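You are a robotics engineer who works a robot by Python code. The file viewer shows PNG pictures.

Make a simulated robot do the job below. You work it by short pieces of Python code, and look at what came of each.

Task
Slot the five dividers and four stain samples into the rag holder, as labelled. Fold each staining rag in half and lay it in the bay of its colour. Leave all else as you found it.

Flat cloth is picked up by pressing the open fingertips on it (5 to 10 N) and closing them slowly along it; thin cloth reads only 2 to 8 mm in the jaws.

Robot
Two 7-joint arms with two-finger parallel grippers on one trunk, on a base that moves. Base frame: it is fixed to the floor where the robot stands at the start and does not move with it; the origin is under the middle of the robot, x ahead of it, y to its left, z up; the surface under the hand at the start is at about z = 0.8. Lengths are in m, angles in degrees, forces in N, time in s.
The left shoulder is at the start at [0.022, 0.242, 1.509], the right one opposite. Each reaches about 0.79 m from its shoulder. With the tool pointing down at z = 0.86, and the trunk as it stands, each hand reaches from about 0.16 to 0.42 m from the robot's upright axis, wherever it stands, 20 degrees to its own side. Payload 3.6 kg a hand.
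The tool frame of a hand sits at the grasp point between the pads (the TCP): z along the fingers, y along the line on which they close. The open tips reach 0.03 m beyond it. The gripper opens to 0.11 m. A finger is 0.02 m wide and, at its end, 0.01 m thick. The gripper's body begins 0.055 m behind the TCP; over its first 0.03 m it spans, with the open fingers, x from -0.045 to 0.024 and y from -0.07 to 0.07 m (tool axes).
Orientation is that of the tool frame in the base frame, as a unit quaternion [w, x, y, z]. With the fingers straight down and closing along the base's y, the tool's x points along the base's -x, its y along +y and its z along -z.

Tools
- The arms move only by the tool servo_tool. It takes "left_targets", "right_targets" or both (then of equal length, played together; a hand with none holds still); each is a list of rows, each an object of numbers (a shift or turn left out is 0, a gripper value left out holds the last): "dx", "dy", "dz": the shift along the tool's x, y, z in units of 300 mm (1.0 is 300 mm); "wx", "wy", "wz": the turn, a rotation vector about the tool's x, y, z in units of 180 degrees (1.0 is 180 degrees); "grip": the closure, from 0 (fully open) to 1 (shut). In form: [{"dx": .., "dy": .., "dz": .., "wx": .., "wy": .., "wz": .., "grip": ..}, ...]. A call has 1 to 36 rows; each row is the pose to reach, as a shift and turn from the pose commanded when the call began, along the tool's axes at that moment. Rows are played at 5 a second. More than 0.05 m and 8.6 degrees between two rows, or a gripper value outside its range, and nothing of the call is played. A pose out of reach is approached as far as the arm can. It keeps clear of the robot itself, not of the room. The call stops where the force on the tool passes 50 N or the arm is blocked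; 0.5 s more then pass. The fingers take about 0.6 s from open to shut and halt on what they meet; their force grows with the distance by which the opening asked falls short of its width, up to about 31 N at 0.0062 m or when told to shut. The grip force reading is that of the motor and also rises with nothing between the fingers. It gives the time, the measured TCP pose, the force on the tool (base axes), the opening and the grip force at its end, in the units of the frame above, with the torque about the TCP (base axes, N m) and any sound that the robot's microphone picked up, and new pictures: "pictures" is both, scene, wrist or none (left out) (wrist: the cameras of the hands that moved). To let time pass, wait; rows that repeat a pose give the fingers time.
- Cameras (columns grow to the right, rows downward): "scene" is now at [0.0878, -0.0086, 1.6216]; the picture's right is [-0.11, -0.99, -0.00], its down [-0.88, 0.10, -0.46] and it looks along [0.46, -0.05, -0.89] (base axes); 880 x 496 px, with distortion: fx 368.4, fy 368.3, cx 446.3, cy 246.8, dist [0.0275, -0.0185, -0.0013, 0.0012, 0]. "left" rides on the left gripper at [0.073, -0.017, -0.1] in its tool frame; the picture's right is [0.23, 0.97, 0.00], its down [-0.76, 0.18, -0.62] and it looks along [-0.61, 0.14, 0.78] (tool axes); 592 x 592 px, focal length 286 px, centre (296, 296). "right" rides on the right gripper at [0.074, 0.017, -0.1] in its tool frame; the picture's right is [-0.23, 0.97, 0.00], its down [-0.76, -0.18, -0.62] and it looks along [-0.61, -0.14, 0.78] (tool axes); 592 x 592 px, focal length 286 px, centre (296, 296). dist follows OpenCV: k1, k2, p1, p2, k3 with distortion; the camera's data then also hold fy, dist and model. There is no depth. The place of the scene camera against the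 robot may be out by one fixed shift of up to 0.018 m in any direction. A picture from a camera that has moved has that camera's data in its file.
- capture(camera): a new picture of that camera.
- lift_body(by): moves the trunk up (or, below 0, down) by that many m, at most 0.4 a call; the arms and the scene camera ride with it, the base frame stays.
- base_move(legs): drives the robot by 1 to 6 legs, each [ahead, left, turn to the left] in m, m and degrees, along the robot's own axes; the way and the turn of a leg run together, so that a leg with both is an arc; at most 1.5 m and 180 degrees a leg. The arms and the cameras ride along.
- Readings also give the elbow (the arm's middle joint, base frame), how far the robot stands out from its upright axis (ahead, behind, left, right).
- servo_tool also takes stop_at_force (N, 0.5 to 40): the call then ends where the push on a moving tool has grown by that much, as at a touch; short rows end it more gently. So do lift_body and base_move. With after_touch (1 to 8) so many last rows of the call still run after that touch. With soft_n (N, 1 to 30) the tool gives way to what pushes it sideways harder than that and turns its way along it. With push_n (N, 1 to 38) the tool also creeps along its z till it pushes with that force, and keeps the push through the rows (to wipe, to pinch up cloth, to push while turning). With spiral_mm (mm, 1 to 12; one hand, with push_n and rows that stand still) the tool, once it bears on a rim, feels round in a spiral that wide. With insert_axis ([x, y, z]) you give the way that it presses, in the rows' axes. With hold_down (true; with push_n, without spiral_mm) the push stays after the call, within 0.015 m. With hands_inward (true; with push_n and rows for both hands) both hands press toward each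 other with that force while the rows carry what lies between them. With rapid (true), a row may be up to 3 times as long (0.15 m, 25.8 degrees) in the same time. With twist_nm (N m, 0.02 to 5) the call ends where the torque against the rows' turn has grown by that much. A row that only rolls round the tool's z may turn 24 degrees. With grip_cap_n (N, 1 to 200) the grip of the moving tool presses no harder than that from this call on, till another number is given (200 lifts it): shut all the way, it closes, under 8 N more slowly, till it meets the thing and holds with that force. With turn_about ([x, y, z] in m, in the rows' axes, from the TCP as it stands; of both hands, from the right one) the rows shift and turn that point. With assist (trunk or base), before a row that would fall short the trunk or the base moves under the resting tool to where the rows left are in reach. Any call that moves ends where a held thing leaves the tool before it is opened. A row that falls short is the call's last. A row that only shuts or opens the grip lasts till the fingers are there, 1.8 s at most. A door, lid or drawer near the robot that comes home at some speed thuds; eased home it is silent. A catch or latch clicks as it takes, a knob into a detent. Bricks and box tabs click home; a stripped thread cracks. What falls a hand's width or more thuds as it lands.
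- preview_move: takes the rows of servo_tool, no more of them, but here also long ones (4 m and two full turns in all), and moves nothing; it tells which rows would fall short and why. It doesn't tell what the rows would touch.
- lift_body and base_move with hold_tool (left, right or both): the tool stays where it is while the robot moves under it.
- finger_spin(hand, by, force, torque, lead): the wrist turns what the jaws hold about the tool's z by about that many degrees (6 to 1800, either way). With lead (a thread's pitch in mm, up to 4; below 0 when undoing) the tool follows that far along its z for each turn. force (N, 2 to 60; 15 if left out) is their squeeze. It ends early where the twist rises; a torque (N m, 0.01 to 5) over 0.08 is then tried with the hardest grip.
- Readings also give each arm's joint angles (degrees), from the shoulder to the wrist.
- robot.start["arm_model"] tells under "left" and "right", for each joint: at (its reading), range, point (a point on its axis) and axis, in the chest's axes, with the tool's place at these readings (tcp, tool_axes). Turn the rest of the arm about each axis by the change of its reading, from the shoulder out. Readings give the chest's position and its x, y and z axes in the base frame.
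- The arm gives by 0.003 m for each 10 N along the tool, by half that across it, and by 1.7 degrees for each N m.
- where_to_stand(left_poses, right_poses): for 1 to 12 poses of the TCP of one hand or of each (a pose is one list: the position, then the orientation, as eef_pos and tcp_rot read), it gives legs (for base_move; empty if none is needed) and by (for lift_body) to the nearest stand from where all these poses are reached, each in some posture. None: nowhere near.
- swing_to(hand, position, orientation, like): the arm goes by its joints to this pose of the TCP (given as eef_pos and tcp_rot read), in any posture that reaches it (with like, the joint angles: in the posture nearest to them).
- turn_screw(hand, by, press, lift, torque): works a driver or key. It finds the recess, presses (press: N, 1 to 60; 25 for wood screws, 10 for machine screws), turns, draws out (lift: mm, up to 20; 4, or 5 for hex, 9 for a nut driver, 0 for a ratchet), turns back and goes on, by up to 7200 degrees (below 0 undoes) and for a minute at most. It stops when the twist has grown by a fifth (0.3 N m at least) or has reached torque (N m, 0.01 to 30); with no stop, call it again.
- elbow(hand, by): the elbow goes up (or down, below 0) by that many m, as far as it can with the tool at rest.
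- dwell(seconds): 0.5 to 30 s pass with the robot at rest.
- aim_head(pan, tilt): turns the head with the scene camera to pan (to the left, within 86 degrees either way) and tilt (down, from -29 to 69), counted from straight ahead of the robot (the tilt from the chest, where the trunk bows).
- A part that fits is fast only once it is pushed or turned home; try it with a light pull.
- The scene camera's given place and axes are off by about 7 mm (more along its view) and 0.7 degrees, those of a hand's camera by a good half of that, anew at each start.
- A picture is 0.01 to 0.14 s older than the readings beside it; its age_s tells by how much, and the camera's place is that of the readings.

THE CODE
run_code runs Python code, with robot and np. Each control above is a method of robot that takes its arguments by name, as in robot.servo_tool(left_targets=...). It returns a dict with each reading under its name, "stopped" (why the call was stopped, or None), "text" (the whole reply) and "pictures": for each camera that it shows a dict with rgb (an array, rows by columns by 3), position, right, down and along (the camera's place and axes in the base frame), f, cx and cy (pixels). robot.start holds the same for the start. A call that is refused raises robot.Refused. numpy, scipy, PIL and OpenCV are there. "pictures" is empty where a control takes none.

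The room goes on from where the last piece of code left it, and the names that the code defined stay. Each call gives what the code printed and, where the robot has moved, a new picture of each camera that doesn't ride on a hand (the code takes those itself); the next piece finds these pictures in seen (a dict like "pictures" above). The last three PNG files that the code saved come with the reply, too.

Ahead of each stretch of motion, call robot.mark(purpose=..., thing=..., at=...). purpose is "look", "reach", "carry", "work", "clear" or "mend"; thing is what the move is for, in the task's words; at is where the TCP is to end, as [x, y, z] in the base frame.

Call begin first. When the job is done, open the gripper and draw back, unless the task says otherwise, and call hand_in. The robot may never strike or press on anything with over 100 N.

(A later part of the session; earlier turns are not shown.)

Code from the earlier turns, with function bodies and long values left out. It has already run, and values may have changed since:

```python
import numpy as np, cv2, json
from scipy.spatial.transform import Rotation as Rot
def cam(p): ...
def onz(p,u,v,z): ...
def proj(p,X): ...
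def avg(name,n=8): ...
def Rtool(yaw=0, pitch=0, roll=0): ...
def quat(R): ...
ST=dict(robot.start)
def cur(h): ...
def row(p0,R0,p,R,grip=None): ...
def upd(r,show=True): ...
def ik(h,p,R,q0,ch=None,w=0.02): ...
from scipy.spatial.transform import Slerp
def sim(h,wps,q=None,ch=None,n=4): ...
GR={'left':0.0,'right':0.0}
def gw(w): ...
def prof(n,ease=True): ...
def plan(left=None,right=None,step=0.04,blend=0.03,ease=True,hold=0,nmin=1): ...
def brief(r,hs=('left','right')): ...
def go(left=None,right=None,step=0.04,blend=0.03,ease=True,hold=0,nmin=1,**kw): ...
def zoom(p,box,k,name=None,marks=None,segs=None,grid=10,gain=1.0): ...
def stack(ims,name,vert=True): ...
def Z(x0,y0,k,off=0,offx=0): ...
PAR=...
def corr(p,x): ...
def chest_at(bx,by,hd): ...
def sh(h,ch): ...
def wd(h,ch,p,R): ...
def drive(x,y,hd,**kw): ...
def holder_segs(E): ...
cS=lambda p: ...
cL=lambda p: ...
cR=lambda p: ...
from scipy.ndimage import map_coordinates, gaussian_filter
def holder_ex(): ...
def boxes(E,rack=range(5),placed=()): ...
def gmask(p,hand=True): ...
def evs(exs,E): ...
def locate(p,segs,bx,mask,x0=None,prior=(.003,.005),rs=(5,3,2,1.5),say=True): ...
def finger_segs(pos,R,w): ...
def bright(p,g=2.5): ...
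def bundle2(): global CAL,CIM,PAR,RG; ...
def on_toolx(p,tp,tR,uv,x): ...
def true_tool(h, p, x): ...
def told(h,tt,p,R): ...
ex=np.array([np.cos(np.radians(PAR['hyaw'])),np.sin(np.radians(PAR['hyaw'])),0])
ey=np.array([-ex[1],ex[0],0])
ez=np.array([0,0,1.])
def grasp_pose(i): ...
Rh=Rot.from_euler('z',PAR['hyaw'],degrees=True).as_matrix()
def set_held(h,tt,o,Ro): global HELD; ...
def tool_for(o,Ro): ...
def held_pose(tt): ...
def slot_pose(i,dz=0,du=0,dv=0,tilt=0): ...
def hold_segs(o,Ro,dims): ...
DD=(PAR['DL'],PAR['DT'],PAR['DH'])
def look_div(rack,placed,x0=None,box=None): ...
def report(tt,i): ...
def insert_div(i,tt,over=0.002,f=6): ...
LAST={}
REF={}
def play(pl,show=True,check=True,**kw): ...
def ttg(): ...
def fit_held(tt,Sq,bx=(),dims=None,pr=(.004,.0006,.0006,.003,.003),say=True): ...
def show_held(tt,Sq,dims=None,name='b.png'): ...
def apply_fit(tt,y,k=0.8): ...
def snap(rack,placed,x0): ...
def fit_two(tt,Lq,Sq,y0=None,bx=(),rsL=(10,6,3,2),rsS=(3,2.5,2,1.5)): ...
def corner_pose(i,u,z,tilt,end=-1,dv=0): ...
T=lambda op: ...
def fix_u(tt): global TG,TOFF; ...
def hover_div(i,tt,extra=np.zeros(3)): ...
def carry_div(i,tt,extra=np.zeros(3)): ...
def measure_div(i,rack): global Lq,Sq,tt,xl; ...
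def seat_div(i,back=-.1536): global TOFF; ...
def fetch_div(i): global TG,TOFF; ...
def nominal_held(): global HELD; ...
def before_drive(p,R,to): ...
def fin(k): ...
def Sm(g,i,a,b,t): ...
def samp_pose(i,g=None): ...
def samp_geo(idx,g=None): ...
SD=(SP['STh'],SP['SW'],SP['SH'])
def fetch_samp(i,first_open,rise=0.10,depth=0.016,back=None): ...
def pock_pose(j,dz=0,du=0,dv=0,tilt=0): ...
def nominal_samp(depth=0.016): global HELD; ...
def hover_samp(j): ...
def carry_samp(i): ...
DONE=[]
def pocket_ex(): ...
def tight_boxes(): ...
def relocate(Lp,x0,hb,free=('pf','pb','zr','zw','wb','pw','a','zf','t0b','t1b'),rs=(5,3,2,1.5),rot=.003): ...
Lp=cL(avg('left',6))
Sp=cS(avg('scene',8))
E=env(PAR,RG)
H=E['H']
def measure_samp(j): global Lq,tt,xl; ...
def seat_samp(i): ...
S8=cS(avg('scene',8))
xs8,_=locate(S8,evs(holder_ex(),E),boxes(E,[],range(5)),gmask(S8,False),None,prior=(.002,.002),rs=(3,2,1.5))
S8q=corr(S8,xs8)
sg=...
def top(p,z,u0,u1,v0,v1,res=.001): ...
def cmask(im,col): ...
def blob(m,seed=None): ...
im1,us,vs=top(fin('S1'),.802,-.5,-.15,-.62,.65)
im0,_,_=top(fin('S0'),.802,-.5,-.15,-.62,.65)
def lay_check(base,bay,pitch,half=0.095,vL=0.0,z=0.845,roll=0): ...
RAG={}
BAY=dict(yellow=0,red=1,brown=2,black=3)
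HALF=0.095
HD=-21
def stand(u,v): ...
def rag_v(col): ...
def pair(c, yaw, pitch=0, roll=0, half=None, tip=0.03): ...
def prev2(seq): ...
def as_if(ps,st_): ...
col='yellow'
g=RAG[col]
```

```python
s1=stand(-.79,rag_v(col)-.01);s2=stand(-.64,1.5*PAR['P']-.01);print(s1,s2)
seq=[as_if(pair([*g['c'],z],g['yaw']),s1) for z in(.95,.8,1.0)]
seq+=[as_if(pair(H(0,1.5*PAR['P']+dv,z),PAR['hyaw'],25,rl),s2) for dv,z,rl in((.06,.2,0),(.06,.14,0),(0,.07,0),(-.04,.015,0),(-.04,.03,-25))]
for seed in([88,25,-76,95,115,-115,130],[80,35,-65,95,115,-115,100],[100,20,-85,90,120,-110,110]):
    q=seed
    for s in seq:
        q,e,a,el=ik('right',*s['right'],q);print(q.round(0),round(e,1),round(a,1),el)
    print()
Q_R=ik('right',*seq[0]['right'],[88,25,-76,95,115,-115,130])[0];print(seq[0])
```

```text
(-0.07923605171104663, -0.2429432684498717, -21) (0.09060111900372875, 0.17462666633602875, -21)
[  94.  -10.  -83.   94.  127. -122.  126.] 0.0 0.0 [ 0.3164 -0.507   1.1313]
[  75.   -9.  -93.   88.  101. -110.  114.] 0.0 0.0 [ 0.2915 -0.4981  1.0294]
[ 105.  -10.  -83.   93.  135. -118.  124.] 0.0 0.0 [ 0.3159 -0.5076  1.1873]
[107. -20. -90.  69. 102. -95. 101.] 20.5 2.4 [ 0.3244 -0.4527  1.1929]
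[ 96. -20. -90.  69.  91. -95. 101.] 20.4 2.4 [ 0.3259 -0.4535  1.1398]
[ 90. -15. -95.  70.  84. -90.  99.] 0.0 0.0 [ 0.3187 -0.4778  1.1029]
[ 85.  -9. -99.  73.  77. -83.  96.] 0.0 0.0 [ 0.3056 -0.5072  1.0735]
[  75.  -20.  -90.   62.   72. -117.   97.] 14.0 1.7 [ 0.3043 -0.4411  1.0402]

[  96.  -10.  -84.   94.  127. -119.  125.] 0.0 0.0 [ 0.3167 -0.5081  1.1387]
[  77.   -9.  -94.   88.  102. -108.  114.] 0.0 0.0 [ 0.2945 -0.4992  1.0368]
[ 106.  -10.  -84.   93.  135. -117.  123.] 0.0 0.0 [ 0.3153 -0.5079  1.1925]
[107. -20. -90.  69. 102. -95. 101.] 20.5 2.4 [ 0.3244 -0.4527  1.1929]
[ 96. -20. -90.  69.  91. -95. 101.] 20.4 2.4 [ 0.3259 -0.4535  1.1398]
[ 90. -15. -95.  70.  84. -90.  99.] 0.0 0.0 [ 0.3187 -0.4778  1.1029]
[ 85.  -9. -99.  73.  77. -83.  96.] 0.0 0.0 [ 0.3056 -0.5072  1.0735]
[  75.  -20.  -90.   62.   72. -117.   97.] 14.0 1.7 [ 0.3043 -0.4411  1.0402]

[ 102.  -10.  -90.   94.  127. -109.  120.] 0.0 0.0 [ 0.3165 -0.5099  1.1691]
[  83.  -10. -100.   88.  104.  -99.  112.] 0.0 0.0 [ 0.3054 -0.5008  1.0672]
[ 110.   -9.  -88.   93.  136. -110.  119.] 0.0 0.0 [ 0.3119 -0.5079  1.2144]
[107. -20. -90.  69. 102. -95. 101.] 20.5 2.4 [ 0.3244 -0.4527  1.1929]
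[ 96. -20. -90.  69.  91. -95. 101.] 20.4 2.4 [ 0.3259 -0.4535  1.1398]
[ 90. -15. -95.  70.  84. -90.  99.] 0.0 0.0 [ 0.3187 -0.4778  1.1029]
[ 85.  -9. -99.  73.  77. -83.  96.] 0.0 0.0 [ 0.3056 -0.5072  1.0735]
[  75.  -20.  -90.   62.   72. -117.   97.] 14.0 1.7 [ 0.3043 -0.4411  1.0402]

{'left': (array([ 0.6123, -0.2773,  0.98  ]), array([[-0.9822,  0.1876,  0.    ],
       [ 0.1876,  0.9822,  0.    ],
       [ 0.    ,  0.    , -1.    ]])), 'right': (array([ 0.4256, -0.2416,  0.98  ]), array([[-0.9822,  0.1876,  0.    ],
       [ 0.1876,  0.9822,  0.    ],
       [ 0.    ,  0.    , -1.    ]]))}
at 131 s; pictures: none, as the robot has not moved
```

```python
def pair(c,yaw,pitch=0,roll=0,half=None,tip=0.03):
    half=HALF if half is None else half;d=np.array([np.cos(np.radians(yaw)),np.sin(np.radians(yaw)),0]);o={}
    for k,(h,s) in enumerate((('left',1),('right',-1))):
        R=Rtool(yaw,pitch[k] if np.ndim(pitch) else pitch,roll[k] if np.ndim(roll) else roll);o[h]=(np.array(c)+s*half*d-tip*R[:,2],R)
    return o
def minq2(h,ch,p,R):
    # best abduction angle the upper arm can have for this wrist point
    w=ch[1].T@(np.array(p)-0.19*R[:,2]-sh(h,ch));d=np.linalg.norm(w);l1,l2=.3135,.2905
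    if d>=l1+l2:return -99
    a=np.degrees(np.arccos((l1*l1+d*d-l2*l2)/(2*l1*d)));return np.degrees(np.arcsin((w[1] if h=='left' else -w[1])/d))+a
res=[]
for hd in range(-25,6,5):
  for dy in np.arange(-.09,.13,.03):
    b=H(-.635,dy,0);ch=chest_at(b[0],b[1],hd)
    for pl_,pr_ in((25,20),(32,25),(40,28)):
        m=[];q2=[]
        for dv,z in((.06,.14),(0,.07),(-.045,.015)):
            ps=pair(H(-.004,dv,z),-2.7,(pl_,pr_),half=.092)
            m.append([wd(h,ch,*ps[h]) for h in ps]);q2.append([minq2(h,ch,*ps[h]) for h in ps])
        m=np.max(m,0);q2=np.min(q2,0);res.append((min((.595-m.max())*500,q2.min()+18),hd,round(dy,2),pl_,m.round(3),q2.round(0)))
for pl_ in(25,32,40):
    for x in sorted([x for x in res if x[3]==pl_],key=lambda x:-x[0])[:4]:print(x)
```

```text
(2.3731068866263634, -15, 0.03, 25, array([0.589, 0.514]), array([ -6., -16.]))
(0.5449294532131574, -20, 0.06, 25, array([0.583, 0.519]), array([ -1., -17.]))
(-0.07781735489864605, -25, 0.12, 25, array([0.595, 0.512]), array([ -6., -14.]))
(-0.31006649470915804, -5, -0.06, 25, array([0.594, 0.53 ]), array([-10., -18.]))
(5.5625210103695935, -25, 0.12, 32, array([0.581, 0.496]), array([ -1., -12.]))
(5.301537136155277, -20, 0.09, 32, array([0.584, 0.489]), array([ -5., -11.]))
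(5.105455659482651, -10, 0.0, 32, array([0.58 , 0.498]), array([ -6., -13.]))
(3.664267560999434, -15, 0.03, 32, array([0.573, 0.5  ]), array([ -1., -14.]))
(9.742550918267696, -15, 0.06, 40, array([0.575, 0.475]), array([-5., -8.]))
(8.233678490662228, -20, 0.09, 40, array([0.571, 0.48 ]), array([ -2., -10.]))
(7.50248240153184, -10, 0.03, 40, array([0.58 , 0.471]), array([-9., -7.]))
(6.975085621985732, 0, -0.06, 40, array([0.581, 0.49 ]), array([-11., -10.]))
at 131 s; pictures: none, as the robot has not moved
```

```python
HD=-12;HALF=0.093;LP=(34,26)
def pinch_stand(col): return stand(-.79,rag_v(col)+.02)
def lay_stand(col): return stand(-.635,(1.5-BAY[col])*PAR['P']+.02)
s1=pinch_stand('yellow');g=RAG['yellow'];W0=0.05
hv=as_if(pair([*g['c'],0.95],g['yaw']),s1);print(s1,hv)
Q_R,e,a,el=ik('right',*hv['right'],[94,-5,-83,94,127,-115,120]);print(Q_R.round(0),e,el)
robot.mark(purpose='reach',thing='yellow rag',at=[float(g['c'][0]-HALF),float(g['c'][1]),0.83])
r=robot.swing_to(hand='right',position=hv['right'][0].tolist(),orientation=quat(hv['right'][1]),like=Q_R.tolist());upd(r,False);brief(r)
```

```text
(-0.07782438135268085, -0.21297650040926863, -12) {'left': (array([ 0.5771, -0.3904,  0.98  ]), array([[-0.9408,  0.3389,  0.    ],
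       [ 0.3389,  0.9408,  0.    ],
       [ 0.    ,  0.    , -1.    ]])), 'right': (array([ 0.4021, -0.3273,  0.98  ]), array([[-0.9408,  0.3389,  0.    ],
       [ 0.3389,  0.9408,  0.    ],
       [ 0.    ,  0.    , -1.    ]]))}
[  98.    6.  -86.  108.  128. -115.  129.] 0.0024696777044835513 [ 0.2826 -0.5904  1.1507]
left p [0.9018, 0.1502, 0.8982] ypr [-2.53 42.96  0.13] F [-0.7, 0.2, 4.4] T [-0.08, 0.11, -0.01] w 0.0551 gf 30.9 q [56.9, 70.4, -50.0, 56.5, 81.3, -46.0, 26.7] el [0.4881, 0.186, 1.0849]
right p [0.4022, -0.3278, 0.9796] ypr [-20.04  -0.23  -0.04] F [0.0, -0.5, -0.3] T [0.05, -0.01, 0.0] w 0.11 gf 0.0 q [96.3, 6.2, -84.3, 107.7, 128.4, -118.7, 131.5] el [0.283, -0.589, 1.1402]
t 134.3 stopped None base [0.0566, -0.1756, -29.8] chest [0.1176, -0.2104, 1.16] []
at 134 s; pictures: scene
```

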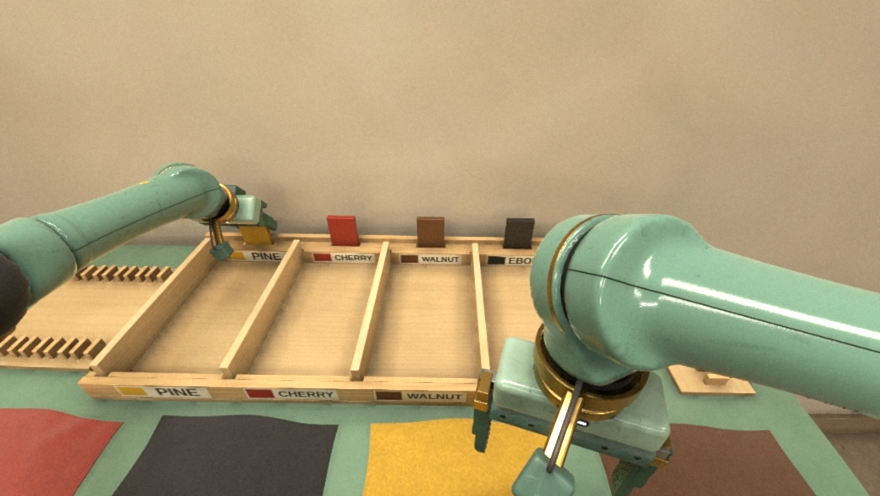

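```python
s2=lay_stand('yellow');vb=1.5*PAR['P']
p0,R0_=cur('left')
seq=[{'left':(p0+ez*.07-ex*.045,R0_),'right':cur('right')},{'left':(np.array([0.68,-0.2,0.98]),Rtool(-12,15)),'right':cur('right')}]
seq+=[as_if(pair([*g['c'],z],g['yaw']),s1) for z in(.95,.8,1.0)]
seq+=[as_if(pair(H(-.004,vb+dv,z),PAR['hyaw'],LP),s2) for dv,z in((.06,.2),(.06,.14),(0,.07),(-.045,.012),(-.05,.12))]
print(prev2(seq))
for h in('left','right'):
    print(h);sim(h,[s[h] for s in seq])
```

```text
every row is in reach
left
[0.8568 0.1523 0.9682] [ 55.  85. -50.  78.  83. -52.  41.] 0.0 0.0 [0.4499 0.2344 1.136 ]
[ 0.68 -0.2   0.98] [  83.   51.  -66.  103.  108. -119.  105.] 0.0 0.0 [0.5499 0.0813 1.1036]
[ 0.5771 -0.3904  0.98  ] [  92.   17.  -75.   80.  124. -126.  115.] 0.0 0.0 [ 0.5509 -0.1063  1.121 ]
[ 0.5771 -0.3904  0.83  ] [  75.   15.  -75.   73.  100. -110.  101.] 0.0 0.0 [ 0.5256 -0.1058  1.0314]
[ 0.5771 -0.3904  1.03  ] [ 100.   17.  -77.   78.  133. -128.  117.] 0.0 0.0 [ 0.5525 -0.108   1.1612]
[ 0.7331 -0.3858  1.0246] [  92.   23.  -72.   76.   82. -102.   90.] 0.0 0.0 [ 0.5599 -0.0745  1.1251]
[ 0.7331 -0.3858  0.9646] [ 86.  23. -74.  76.  75. -95.  89.] 0.0 0.0 [ 0.556  -0.071   1.0952]
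[ 0.712  -0.442   0.8946] [ 82.  12. -78.  63.  66. -86.  89.] 0.0 0.0 [ 0.5311 -0.1274  1.0668]
[ 0.6963 -0.4841  0.8366] [ 79.  -0. -81.  44.  59. -74.  84.] 0.0 0.0 [ 0.4936 -0.1822  1.0495]
[ 0.6945 -0.4888  0.9446] [ 87.   3. -76.  55.  69. -91.  89.] 0.0 0.0 [ 0.5149 -0.1736  1.095 ]
right
[ 0.4022 -0.3278  0.9796] [  96.    6.  -84.  108.  128. -119.  131.] 0.0 0.0 [ 0.2829 -0.5897  1.1393]
[ 0.4022 -0.3278  0.9796] [  96.    6.  -84.  108.  128. -119.  131.] 0.0 0.0 [ 0.2829 -0.5897  1.1393]
[ 0.4021 -0.3273  0.98  ] [  96.    6.  -84.  108.  128. -119.  131.] 0.0 0.0 [ 0.2831 -0.5895  1.1394]
[ 0.4021 -0.3273  0.83  ] [  75.    7.  -90.  102.  101. -112.  121.] 0.0 0.0 [ 0.2562 -0.5774  1.0237]
[ 0.4021 -0.3273  1.03  ] [ 104.    6.  -82.  107.  137. -119.  131.] 0.0 0.0 [ 0.2827 -0.5887  1.1843]
[ 0.5622 -0.3219  1.0267] [  99.   -7.  -81.   82.  100. -114.  115.] 0.0 0.0 [ 0.3134 -0.5226  1.1548]
[ 0.5622 -0.3219  0.9667] [  92.   -7.  -85.   83.   91. -109.  113.] 0.0 0.0 [ 0.3105 -0.5235  1.1169]
[ 0.5412 -0.3781  0.8967] [  84.    4.  -89.   90.   81. -102.  110.] 0.0 0.0 [ 0.2799 -0.573   1.073 ]
[ 0.5255 -0.4203  0.8387] [ 78.  11. -91.  92.  72. -94. 104.] 0.0 0.0 [ 0.2503 -0.6006  1.042 ]
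[ 0.5237 -0.4249  0.9467] [  90.   13.  -86.   99.   89. -105.  109.] 0.0 0.0 [ 0.2598 -0.6175  1.1068]
at 134 s; pictures: scene
```

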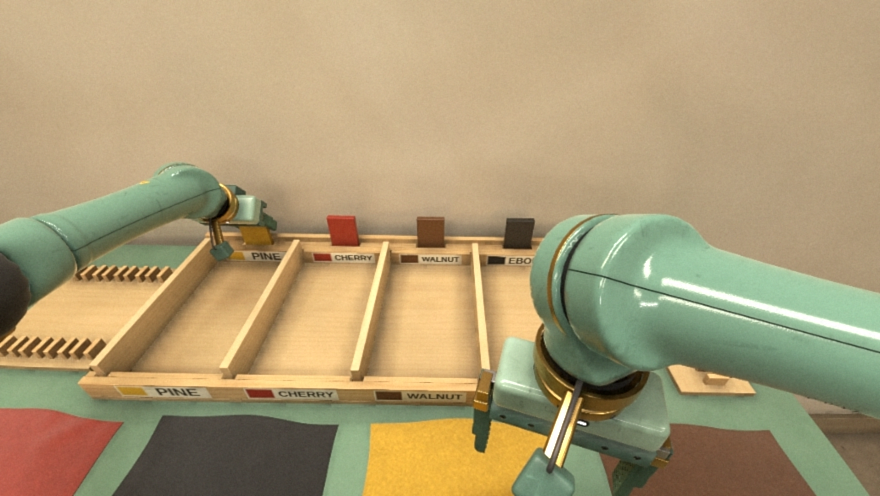

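```python
robot.mark(purpose='reach',thing='yellow rag',at=[float(g['c'][0]+HALF),float(g['c'][1]),0.83])
if LAST.get('left') is not None:REF['left']=LAST['left']
GR['left']=gw(0.075)
pl=plan(left=[(p0+ez*.07-ex*.045,R0_),(np.array([0.68,-0.2,0.98]),Rtool(-12,15)),(*hv['left'],gw(W0))],right=[(*hv['right'],gw(W0))],step=0.045)
pl['left']=[(p0,R0_,gw(.066)),(p0,R0_,gw(.075))]+pl['left'];pl['right']=[(*cur('right'),0.)]*2+pl['right']
r=play(pl)
r=drive(*s1)
robot.mark(purpose='look',thing='yellow rag',at=ST['left_eef_pos'])
r=upd(robot.aim_head(pan=8,tilt=42),False)
def shots(n=3):
    global Sp,Lp,Rp
    Sp=cS(avg('scene',n));Lp=cL(avg('left',n));Rp=cR(avg('right',n))
def rag_segs(col):
    n=['red','black','yellow','brown'].index(col);cs=[np.r_[RG[4*n+k],.8012] for k in range(4)]
    return [(cs[k],cs[(k+1)%4]) for k in range(4)]+[((cs[0]+cs[1])/2,(cs[2]+cs[3])/2,(255,0,255))]
shots();sg=rag_segs('yellow')+holder_segs(E)
stack([zoom(Lp,(0,0,592,400),1.4,segs=sg,grid=50),zoom(Rp,(0,0,592,400),1.4,segs=sg,grid=50)],'a.png',False);zoom(Sp,(0,0,880,496),1.8,'b.png',segs=sg,grid=50)
```

```text
left p [0.5794, -0.3909, 0.9784] ypr [-19.81  -0.02   0.11] F [0.2, 0.3, 0.1] T [-0.05, 0.03, 0.0] w 0.0491 gf 0.0 q [90.4, 16.5, -73.1, 79.1, 123.6, -127.7, 115.5] el [0.5491, -0.108, 1.1152]
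right p [0.4021, -0.3268, 0.9805] ypr [-19.7    0.04  -0.23] F [0.0, -0.4, -0.2] T [0.04, 0.0, 0.01] w 0.051 gf 0.1 q [96.6, 6.1, -84.5, 107.8, 128.3, -118.4, 131.3] el [0.2839, -0.589, 1.142]
t 139.7 stopped None base [0.0566, -0.1756, -29.8] chest [0.1181, -0.2103, 1.1606] ["left joints allow a turn about the tool's z of: [310.0, -100.0]", "right joints allow a turn about the tool's z of: [100.0, -330.0]"]
left p [0.4841, -0.2598, 0.9786] ypr [-1.83  0.11  0.12] F [0.1, -0.1, 0.1] T [0.0, 0.01, 0.0] w 0.0491 gf 0.0 q [90.3, 16.4, -73.1, 79.0, 123.5, -127.6, 115.5] el [0.369, 0.0, 1.1149]
right p [0.2959, -0.2534, 0.9809] ypr [-1.72  0.34  0.01] F [0.5, -0.6, -0.4] T [0.08, 0.07, 0.0] w 0.051 gf 0.1 q [96.5, 6.2, -84.4, 108.0, 128.0, -118.3, 131.3] el [0.264, -0.539, 1.1421]
t 141.4 stopped None base [-0.07, -0.2197, -11.6] chest [-0.0106, -0.23, 1.161] []
at 143 s; pictures: scene, a.png, b.png
```

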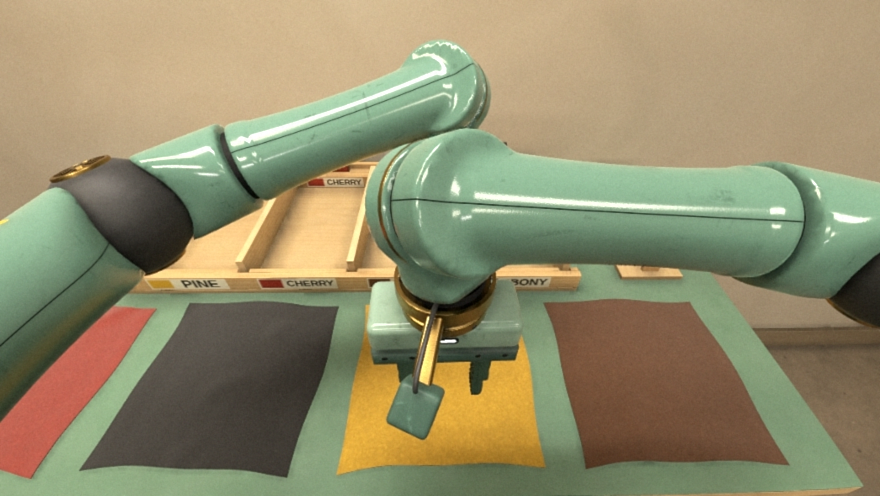

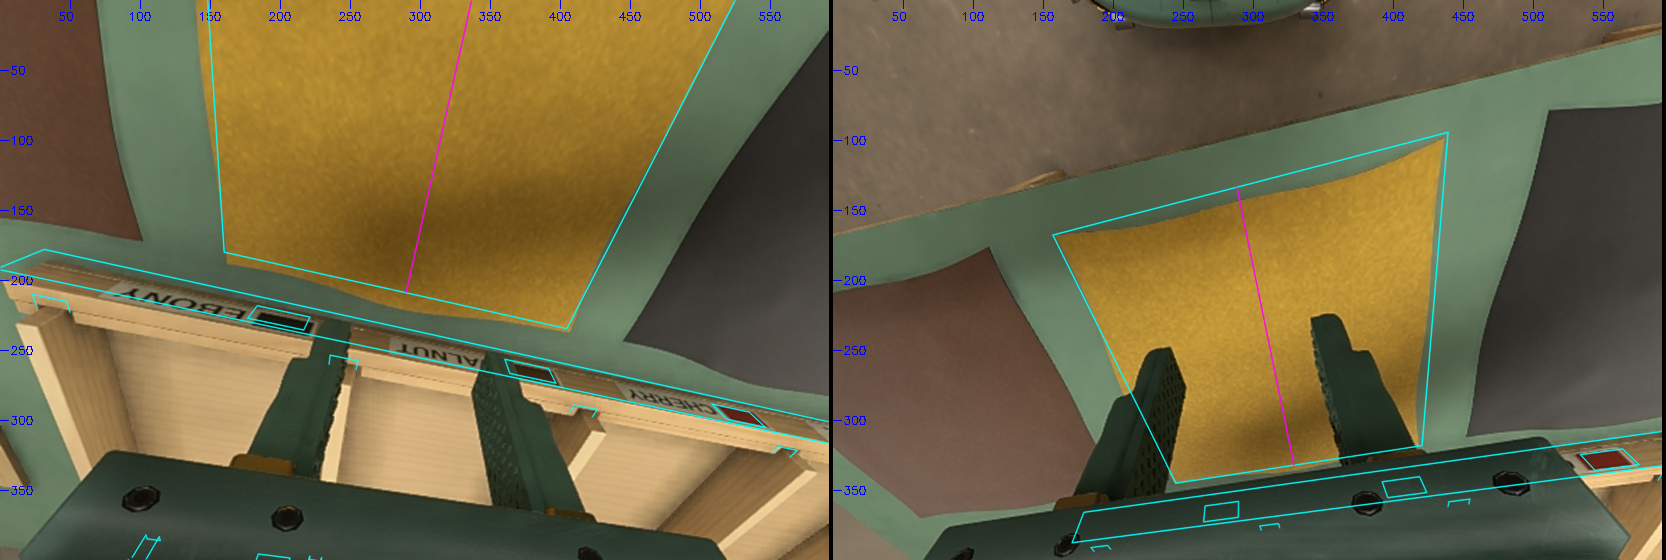

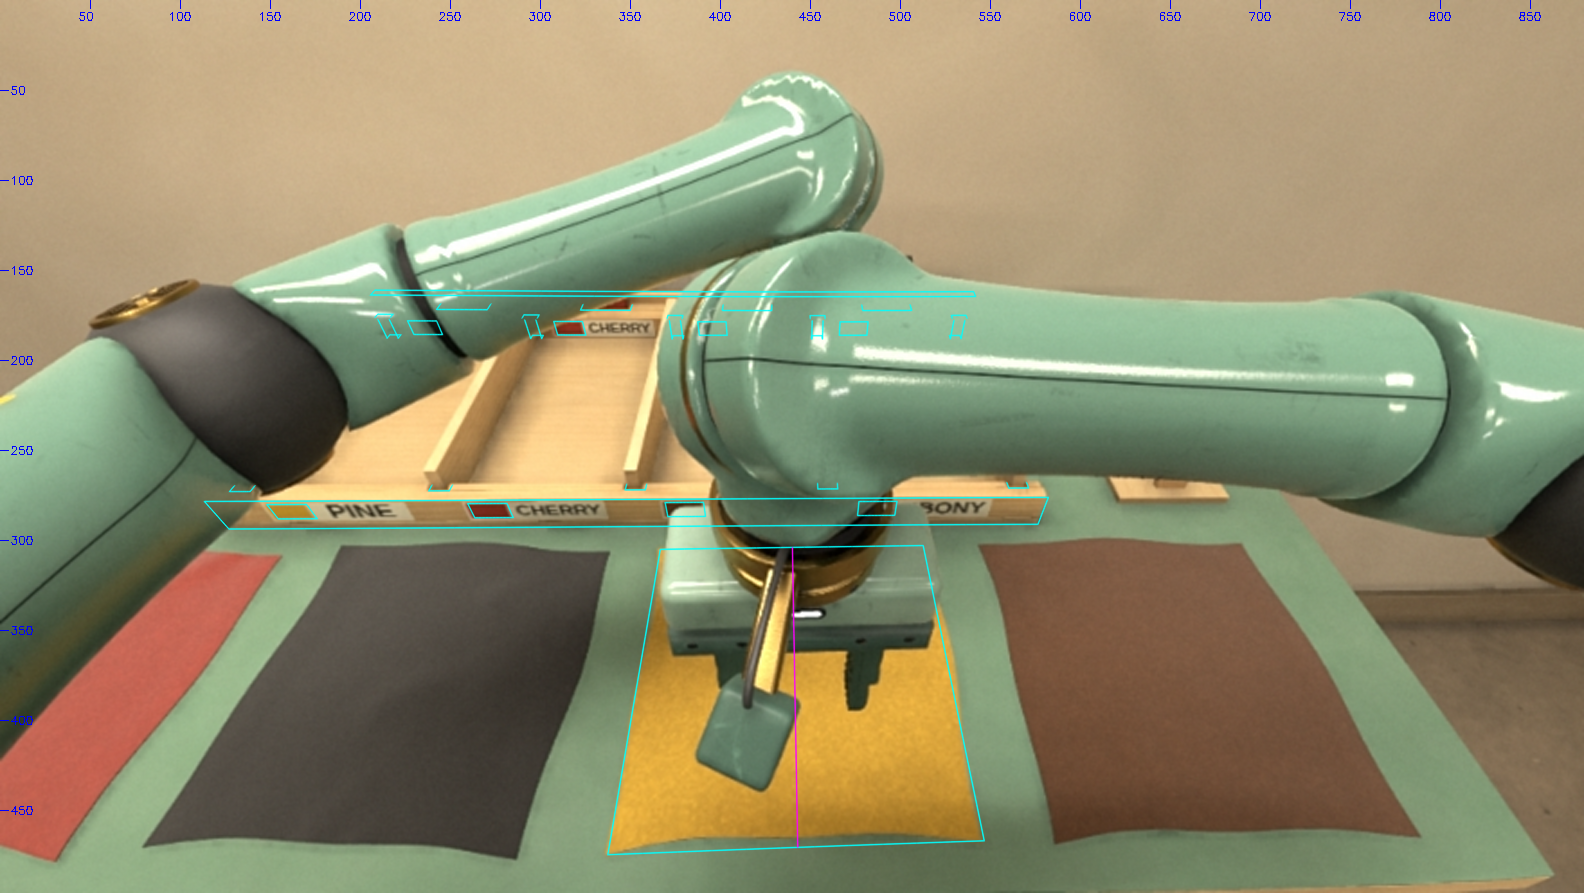

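```python
from scipy.ndimage import gaussian_filter1d
def outline(col):
    im=im0 if col=='brown' else im1;f=im.astype(float);notg=(f[...,1]-f[...,0])<np.maximum(12,0.12*f[...,1])
    n=['red','black','yellow','brown'].index(col);cs=np.array([Rh.T@(np.r_[RG[4*n+k],0]-H(0,0,0)) for k in range(4)])[:,:2]
    segs=[];fg=gaussian_filter(f,(.7,.7,0))
    for k in range(4):
        a,b=cs[k],cs[(k+1)%4];d=(b-a)/np.linalg.norm(b-a);nn=np.array([d[1],-d[0]]);pts=[]
        for t in np.linspace(.03,.97,13):
            ds=np.arange(-.014,.014,.00025);Q=a+(b-a)*t+ds[:,None]*nn
            pr=np.stack([map_coordinates(fg[...,c],[(us[0]-Q[:,0])/.001,(vs[0]-Q[:,1])/.001],order=1) for c in range(3)],1)
            gr=gaussian_filter1d(np.linalg.norm(pr[4:]-pr[:-4],axis=1),2);q=Q[2+np.argmax(gr)];X=H(q[0],q[1],0);X[2]=.802;pts.append(X)
        segs+=list(zip(pts[:-1],pts[1:]))
    return np.array(segs)
OUT={c:outline(c) for c in RAG}
LEFTRAGS=['red','black','yellow','brown']
def hand_off(h,p,extra=(),rs=(9,6,4,2.5),prior=(.004,.003),x0=None):
    sg=np.concatenate([OUT[c] for c in LEFTRAGS]+[evs([e for e in holder_ex() if '-f' in e[0]],E)]+list(extra))
    x,eo=locate(p,sg,tight_boxes(),gmask2(p,h),x0,prior=prior,rs=rs);t=true_tool(h,p,x);print(h,'tool off',((t[0]-cur(h)[0])*1000).round(1));return t,corr(p,x),sg,eo
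def gmask2(p,h):
    # the gripper's own parts in its camera, from its geometry
    tp,tR=cur(h);w=ST[h+'_width']/2;m=np.zeros(p['rgb'].shape[:2],np.uint8)
    for s in(1,-1):
        P_=[tp+tR@[x,s*(w+y),z_] for x in(-.012,.012) for y in(-.001,.018) for z_ in(-.06,.032)]
        cv2.fillConvexPoly(m,cv2.convexHull(proj(p,P_).astype(np.int32)),1)
    vv,uu=np.mgrid[:592,:592];m|=(vv>(300+(uu-82)*.148) if h=='left' else vv>(352-(uu-82)*.14)).astype(np.uint8)
    return cv2.dilate(m,np.ones((7,7),np.uint8))>0
TL,Lq,sg,e1=hand_off('left',Lp);TR,Rq,sg,e2=hand_off('right',Rp)
stack([zoom(Lq,(0,0,592,400),1.4,segs=list(sg),marks=e1[:,2:4],grid=50),zoom(Rq,(0,0,592,400),1.4,segs=list(sg),marks=e2[:,2:4],grid=50)],'a.png',False)
for c in OUT:
    o=OUT[c][:,0];print(c,(o.mean(0)[:2]-RAG[c]['c'])*1000)
```

```text
n 430 mad 0.23 shift(base) [-3.  -5.3 -0.3] rot(base) [ 0.71  0.19 -0.42]
left tool off [-3.2 -4.6 -0.3]
n 276 mad 0.2 shift(base) [-4.6 -0.8  3.9] rot(base) [ 0.26 -0.34  0.36]
right tool off [-3.9  0.2  4.3]
red [ 2.0834 -1.6122]
black [ 2.0631 -1.4042]
yellow [ 2.3303 -1.3606]
brown [ 1.6793 -0.9045]
at 143 s; pictures: a.png
```

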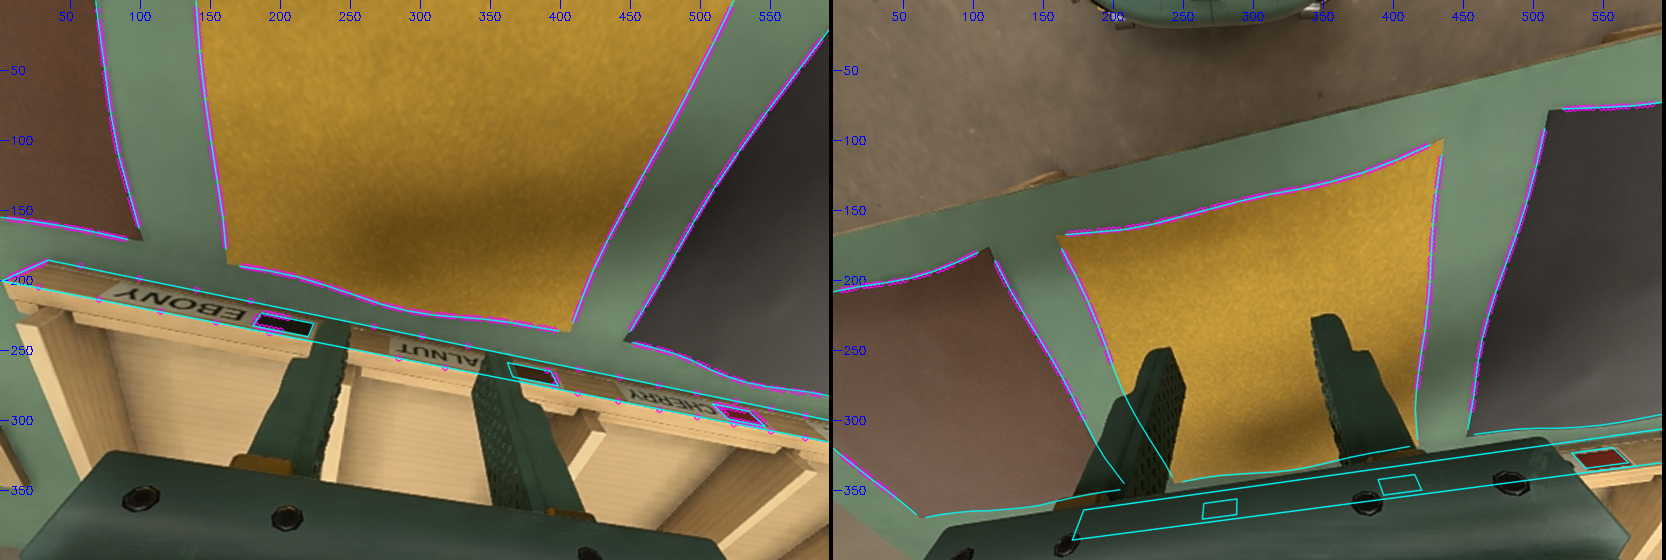

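```python
def offs(TL,TR,k=0.7):
    return {h:(t[0]-cur(h)[0],Rot.from_rotvec(Rot.from_matrix(t[1]@cur(h)[1].T).as_rotvec()*k).as_matrix()) for h,t in(('left',TL),('right',TR))}
OFF=offs(TL,TR)
def cmd(ps): return {h:(ps[h][0]-OFF[h][0],OFF[h][1].T@ps[h][1]) for h in ps}
def go2(seq,grip=None,**kw):
    return go(left=[(*s['left'],grip) for s in seq],right=[(*s['right'],grip) for s in seq],**kw)
def pinch(col,w0=None,f=7):
    w0=w0 or W0;g=RAG[col];c=g['c']+[.002,-.001]
    tg=cmd(pair([*c,.8065],g['yaw']))
    robot.mark(purpose='reach',thing=col+' rag',at=tg['left'][0].tolist())
    go2([cmd(pair([*c,.86],g['yaw'])),tg],step=0.035)
    robot.mark(purpose='work',thing='pinch the '+col+' rag on its midline',at=(tg['left'][0]-ez*.005).tolist())
    rows=[{'grip':gw(w0)}]*5+[{'grip':gw(w)} for w in np.arange(w0-.005,.0125,-.005)]+[{'grip':1.0}]*2
    r=robot.servo_tool(left_targets=rows,right_targets=rows,push_n=f);upd(r,False);brief(r);GR['left']=GR['right']=1.0
    return r
def three(name='a.png',n=2,k=1.35):
    shots(n);stack([zoom(Lp,(0,0,592,400),k,grid=0),zoom(Rp,(0,0,592,400),k,grid=0)],name,False)
r=pinch('yellow');three()
```

```text
left p [0.4884, -0.2546, 0.8364] ypr [-1.38  0.24 -0.68] F [0.1, 0.0, 0.3] T [-0.01, 0.02, -0.01] w 0.0491 gf 0.0 q [73.3, 15.2, -71.5, 73.7, 99.0, -112.0, 100.6] el [0.3439, -0.0001, 1.028]
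right p [0.3031, -0.2535, 0.8323] ypr [-1.95 -0.11 -0.35] F [0.0, -0.6, -0.2] T [0.07, 0.0, 0.01] w 0.051 gf 0.0 q [75.2, 6.3, -90.2, 100.6, 102.0, -112.3, 120.8] el [0.2369, -0.5341, 1.0269]
t 144.2 stopped None base [-0.0696, -0.2195, -11.7] chest [-0.0094, -0.2297, 1.1611] ["left joints allow a turn about the tool's z of: [270.0, -70.0]", "right joints allow a turn about the tool's z of: [50.0, -300.0]"]
left p [0.4882, -0.2555, 0.8345] ypr [-1.38  0.35 -0.91] F [-0.4, -0.9, 7.0] T [-0.06, 0.06, 0.02] w 0.0022 gf 30.9 q [73.0, 15.0, -71.5, 73.3, 98.4, -111.4, 100.1] el [0.3428, -0.0008, 1.0271]
right p [0.3032, -0.2526, 0.8297] ypr [-1.95 -0.23 -0.12] F [0.4, 1.1, 7.2] T [0.08, 0.06, -0.03] w 0.0022 gf 30.9 q [74.9, 6.3, -90.3, 100.1, 101.5, -111.5, 120.0] el [0.2361, -0.5341, 1.0248]
t 149.0 stopped None base [-0.0696, -0.2195, -11.7] chest [-0.0105, -0.2295, 1.1612] ["left joints allow a turn about the tool's z of: [270.0, -70.0]", "right joints allow a turn about the tool's z of: [50.0, -300.0]"]
at 149 s; pictures: scene, a.png
```

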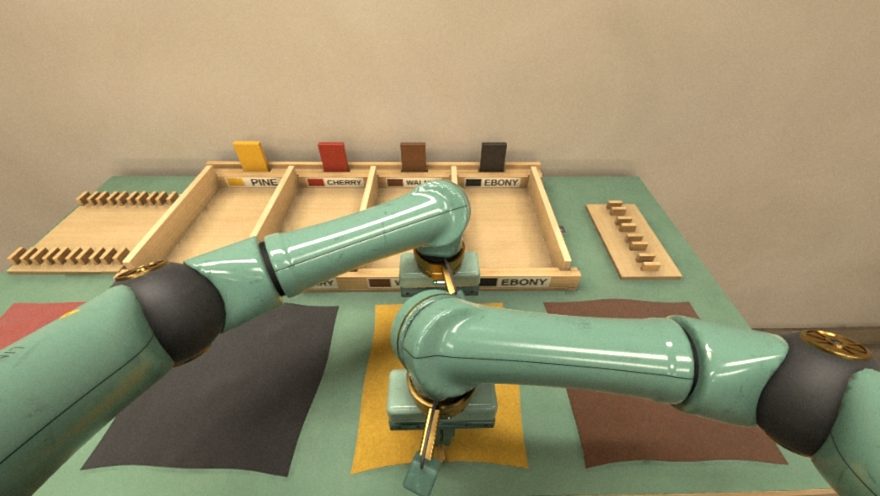

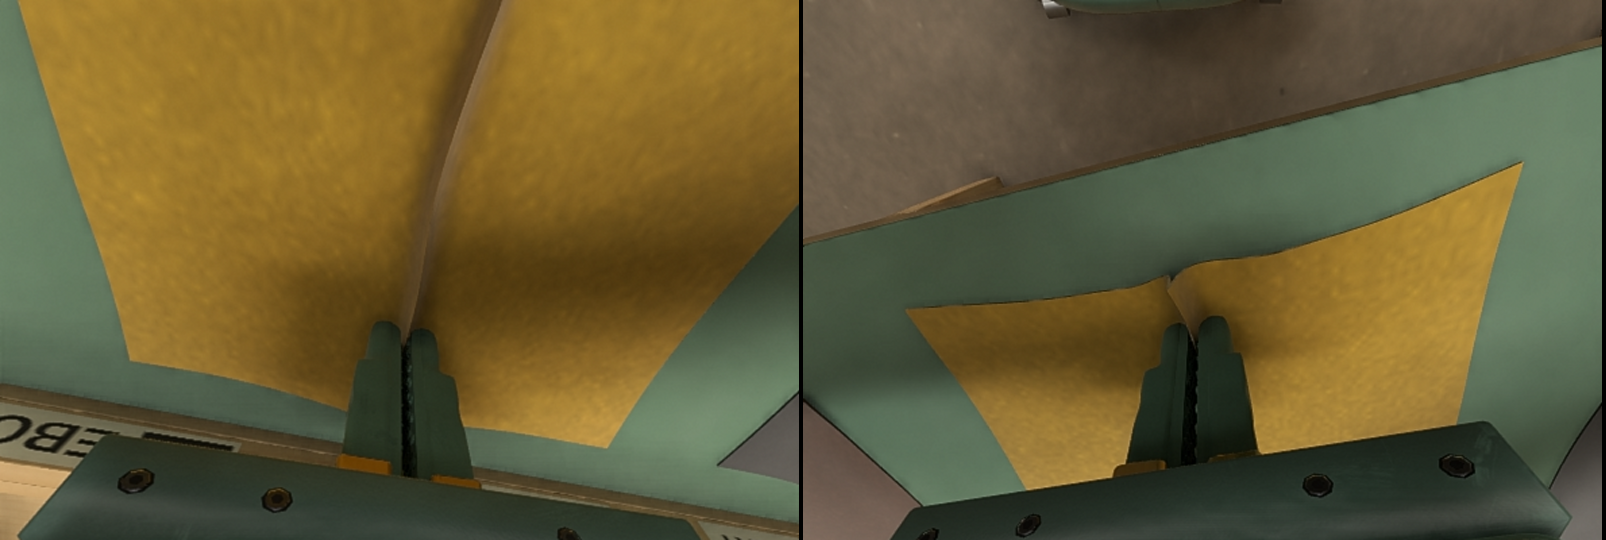

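```python
def true_cam(h,p):
    M=cam(p)[1];tp=cur(h)[0];c=cam(p)[0];dR=OFF[h][1];c1=tp+OFF[h][0]+dR@(c-tp)
    return corr(p,np.r_[M@(c1-c),-M@Rot.from_matrix(dR).as_rotvec()])
def uvz(X): return (Rh.T@(np.array(X)-H(0,0,0))*1000).round(1)
z=Z(0,0,1.35);zr=Z(0,0,1.35,0,803)
for h,p,zz,pts in(('left',Lp,z,[(130,360),(608,447)]),('right',Rp,zr,[(906,310),(1523,161),(1172,280)])):
    q=true_cam(h,p);print(h,'tcp',uvz(cur(h)[0]+OFF[h][0]),[uvz(onz(q,*zz(*a),.802)) for a in pts])
def both_now():
    return {h:cur(h) for h in('left','right')}
b0=both_now()
robot.mark(purpose='work',thing='fold the yellow rag in half',at=(b0['left'][0]+ez*.17).tolist())
for h in b0:REF[h]=(b0[h][0]-ez*.002,b0[h][1])
r=go2([{h:(b0[h][0]+ez*.165,b0[h][1]) for h in b0}],step=0.022)
three(n=3)
```

```text
left tcp [-225.6 -150.9   34.5] [array([-192.2, -256.8,    2.3]), array([-194.7,  -39.2,    2.3])]
right tcp [-411.4 -151.9   34.3] [array([-446.7, -257.5,    2.3]), array([-451.2,  -43.9,    2.3]), array([-437.3, -156.6,    2.3])]
left p [0.4882, -0.256, 0.9981] ypr [-1.38  0.23 -0.46] F [-1.1, 0.2, 0.1] T [-0.02, 0.01, -0.01] w 0.0022 gf 30.8 q [93.1, 17.2, -73.6, 79.0, 126.4, -128.1, 116.1] el [0.371, 0.004, 1.13]
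right p [0.3032, -0.2531, 0.9929] ypr [-2.18 -0.23 -0.12] F [1.3, -0.5, -0.5] T [0.05, 0.01, -0.01] w 0.0022 gf 31.1 q [98.5, 6.0, -83.9, 106.1, 130.5, -118.4, 130.5] el [0.2651, -0.538, 1.153]
t 151.3 stopped None base [-0.0696, -0.2195, -11.7] chest [-0.0094, -0.2297, 1.1606] ["left joints allow a turn about the tool's z of: [310.0, -100.0]", "right joints allow a turn about the tool's z of: [100.0, -330.0]"]
at 152 s; pictures: scene, a.png
```

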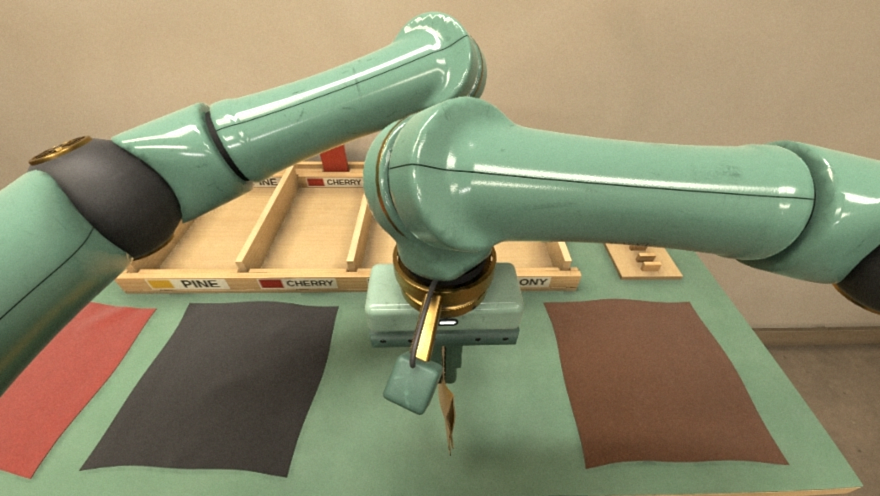

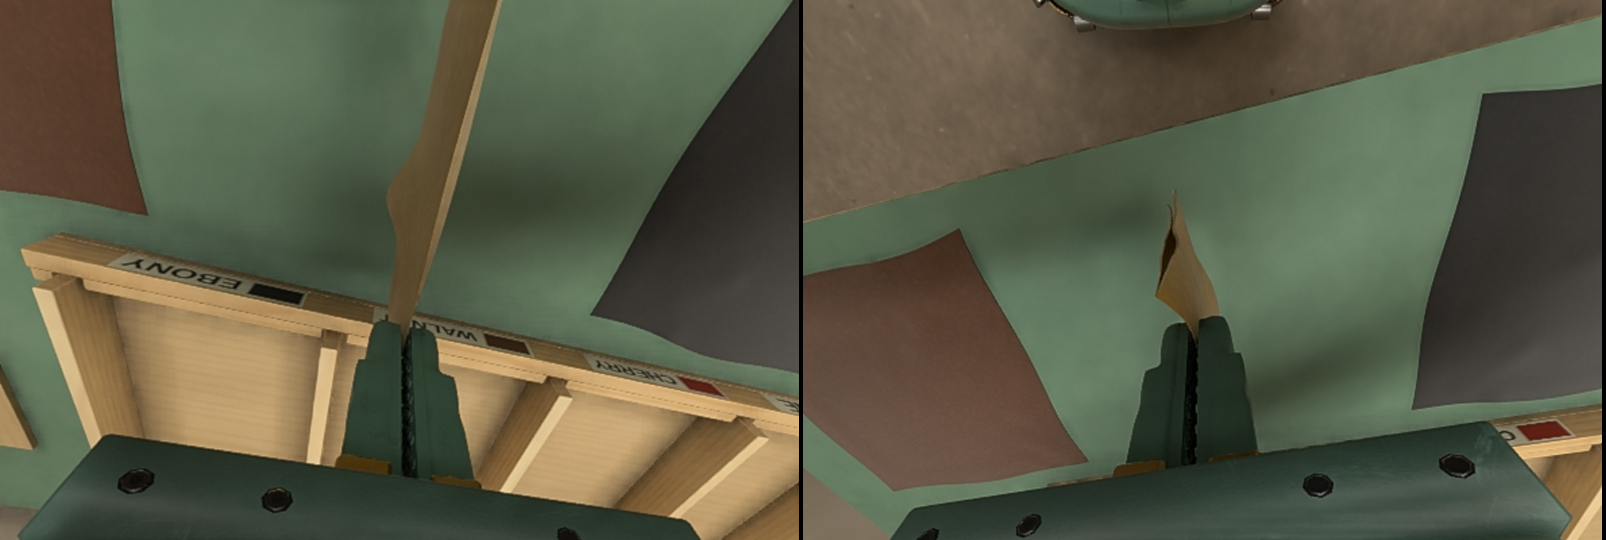

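```python
LP=(32,23);UC=-0.003;ZF=PAR['zf']+.001
def lay_pose(col,dv,h,pitch=None,half=.0922): return pair(H(UC,(1.5-BAY[col])*PAR['P']+dv,ZF+h),PAR['hyaw'],LP if pitch is None else pitch,half=half,tip=.022)
def carry_rag(col,s2):
    b0=both_now();tg=as_if(cmd(lay_pose(col,.066,.198)),s2)
    test=[tg]+[as_if(cmd(lay_pose(col,dv,h)),s2) for dv,h in((.066,.125),(0,.06),(-.055,.02),(-.07,.03),(-.06,.12))]
    t=prev2(test);print(t);assert 'fall short' not in t
    robot.mark(purpose='carry',thing=col+' rag to its bay',at=cmd(lay_pose(col,-.055,.02))['left'][0].tolist())
    mid={h:(b0[h][0]+(tg[h][0]-b0[h][0])*[.15,.15,1],Slerp([0,1],Rot.from_matrix([b0[h][1],tg[h][1]]))(.25).as_matrix()) for h in b0}
    # same parameter for both hands, so that their distance stays
    n=9;seq=[]
    for t in prof(n):
        tz=min(1,t*2.2);s={}
        for h in b0:
            R=Slerp([0,1],Rot.from_matrix([b0[h][1],tg[h][1]]))(t).as_matrix()
            a=b0[h][0]+.022*b0[h][1][:,2];b=tg[h][0]+.022*tg[h][1][:,2]
            s[h]=(a+(b-a)*[t,t,tz]-.022*R[:,2],R,1.0)
        seq.append(s)
    play({h:[s[h] for s in seq] for h in b0})
    return drive(*s2)
s2=lay_stand('yellow');print(s2)
r=carry_rag('yellow',s2);three(n=3)
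```

```text
(0.09700725070219501, 0.20435815598357088, -12)
every row is in reach
left p [0.6481, -0.199, 1.0261] ypr [-2.19 31.95 -0.57] F [-6.9, 0.6, 0.8] T [-0.03, 0.19, 0.0] w 0.0022 gf 31.0 q [88.8, 19.9, -63.2, 69.3, 79.4, -105.0, 83.9] el [0.3681, 0.021, 1.112]
right p [0.4689, -0.1964, 1.0235] ypr [-2.85 22.74 -0.24] F [6.7, -0.7, -1.5] T [0.04, -0.06, 0.02] w 0.0022 gf 31.1 q [96.5, -10.6, -77.6, 72.6, 99.5, -115.8, 108.5] el [0.2721, -0.4481, 1.1459]
t 154.9 stopped None base [-0.0696, -0.2195, -11.7] chest [-0.0092, -0.2296, 1.1603] ["left joints allow a turn about the tool's z of: [250.0, -90.0]", "right joints allow a turn about the tool's z of: [60.0, -170.0]"]
left p [0.8152, 0.2315, 1.0269] ypr [-2.08 32.06 -0.6 ] F [-6.1, 0.6, 1.2] T [-0.02, 0.25, -0.01] w 0.0022 gf 31.0 q [88.8, 19.9, -63.2, 69.4, 79.4, -105.1, 84.0] el [0.5348, 0.4518, 1.1118]
right p [0.6359, 0.2332, 1.0232] ypr [-2.63 22.85 -0.29] F [6.4, -0.6, -1.5] T [0.03, -0.04, 0.02] w 0.0022 gf 31.4 q [96.5, -10.5, -77.6, 72.6, 99.4, -115.7, 108.4] el [0.44, -0.019, 1.1461]
t 157.8 stopped None base [0.0978, 0.2079, -11.8] chest [0.1578, 0.1991, 1.1604] []
at 158 s; pictures: scene, a.png
```

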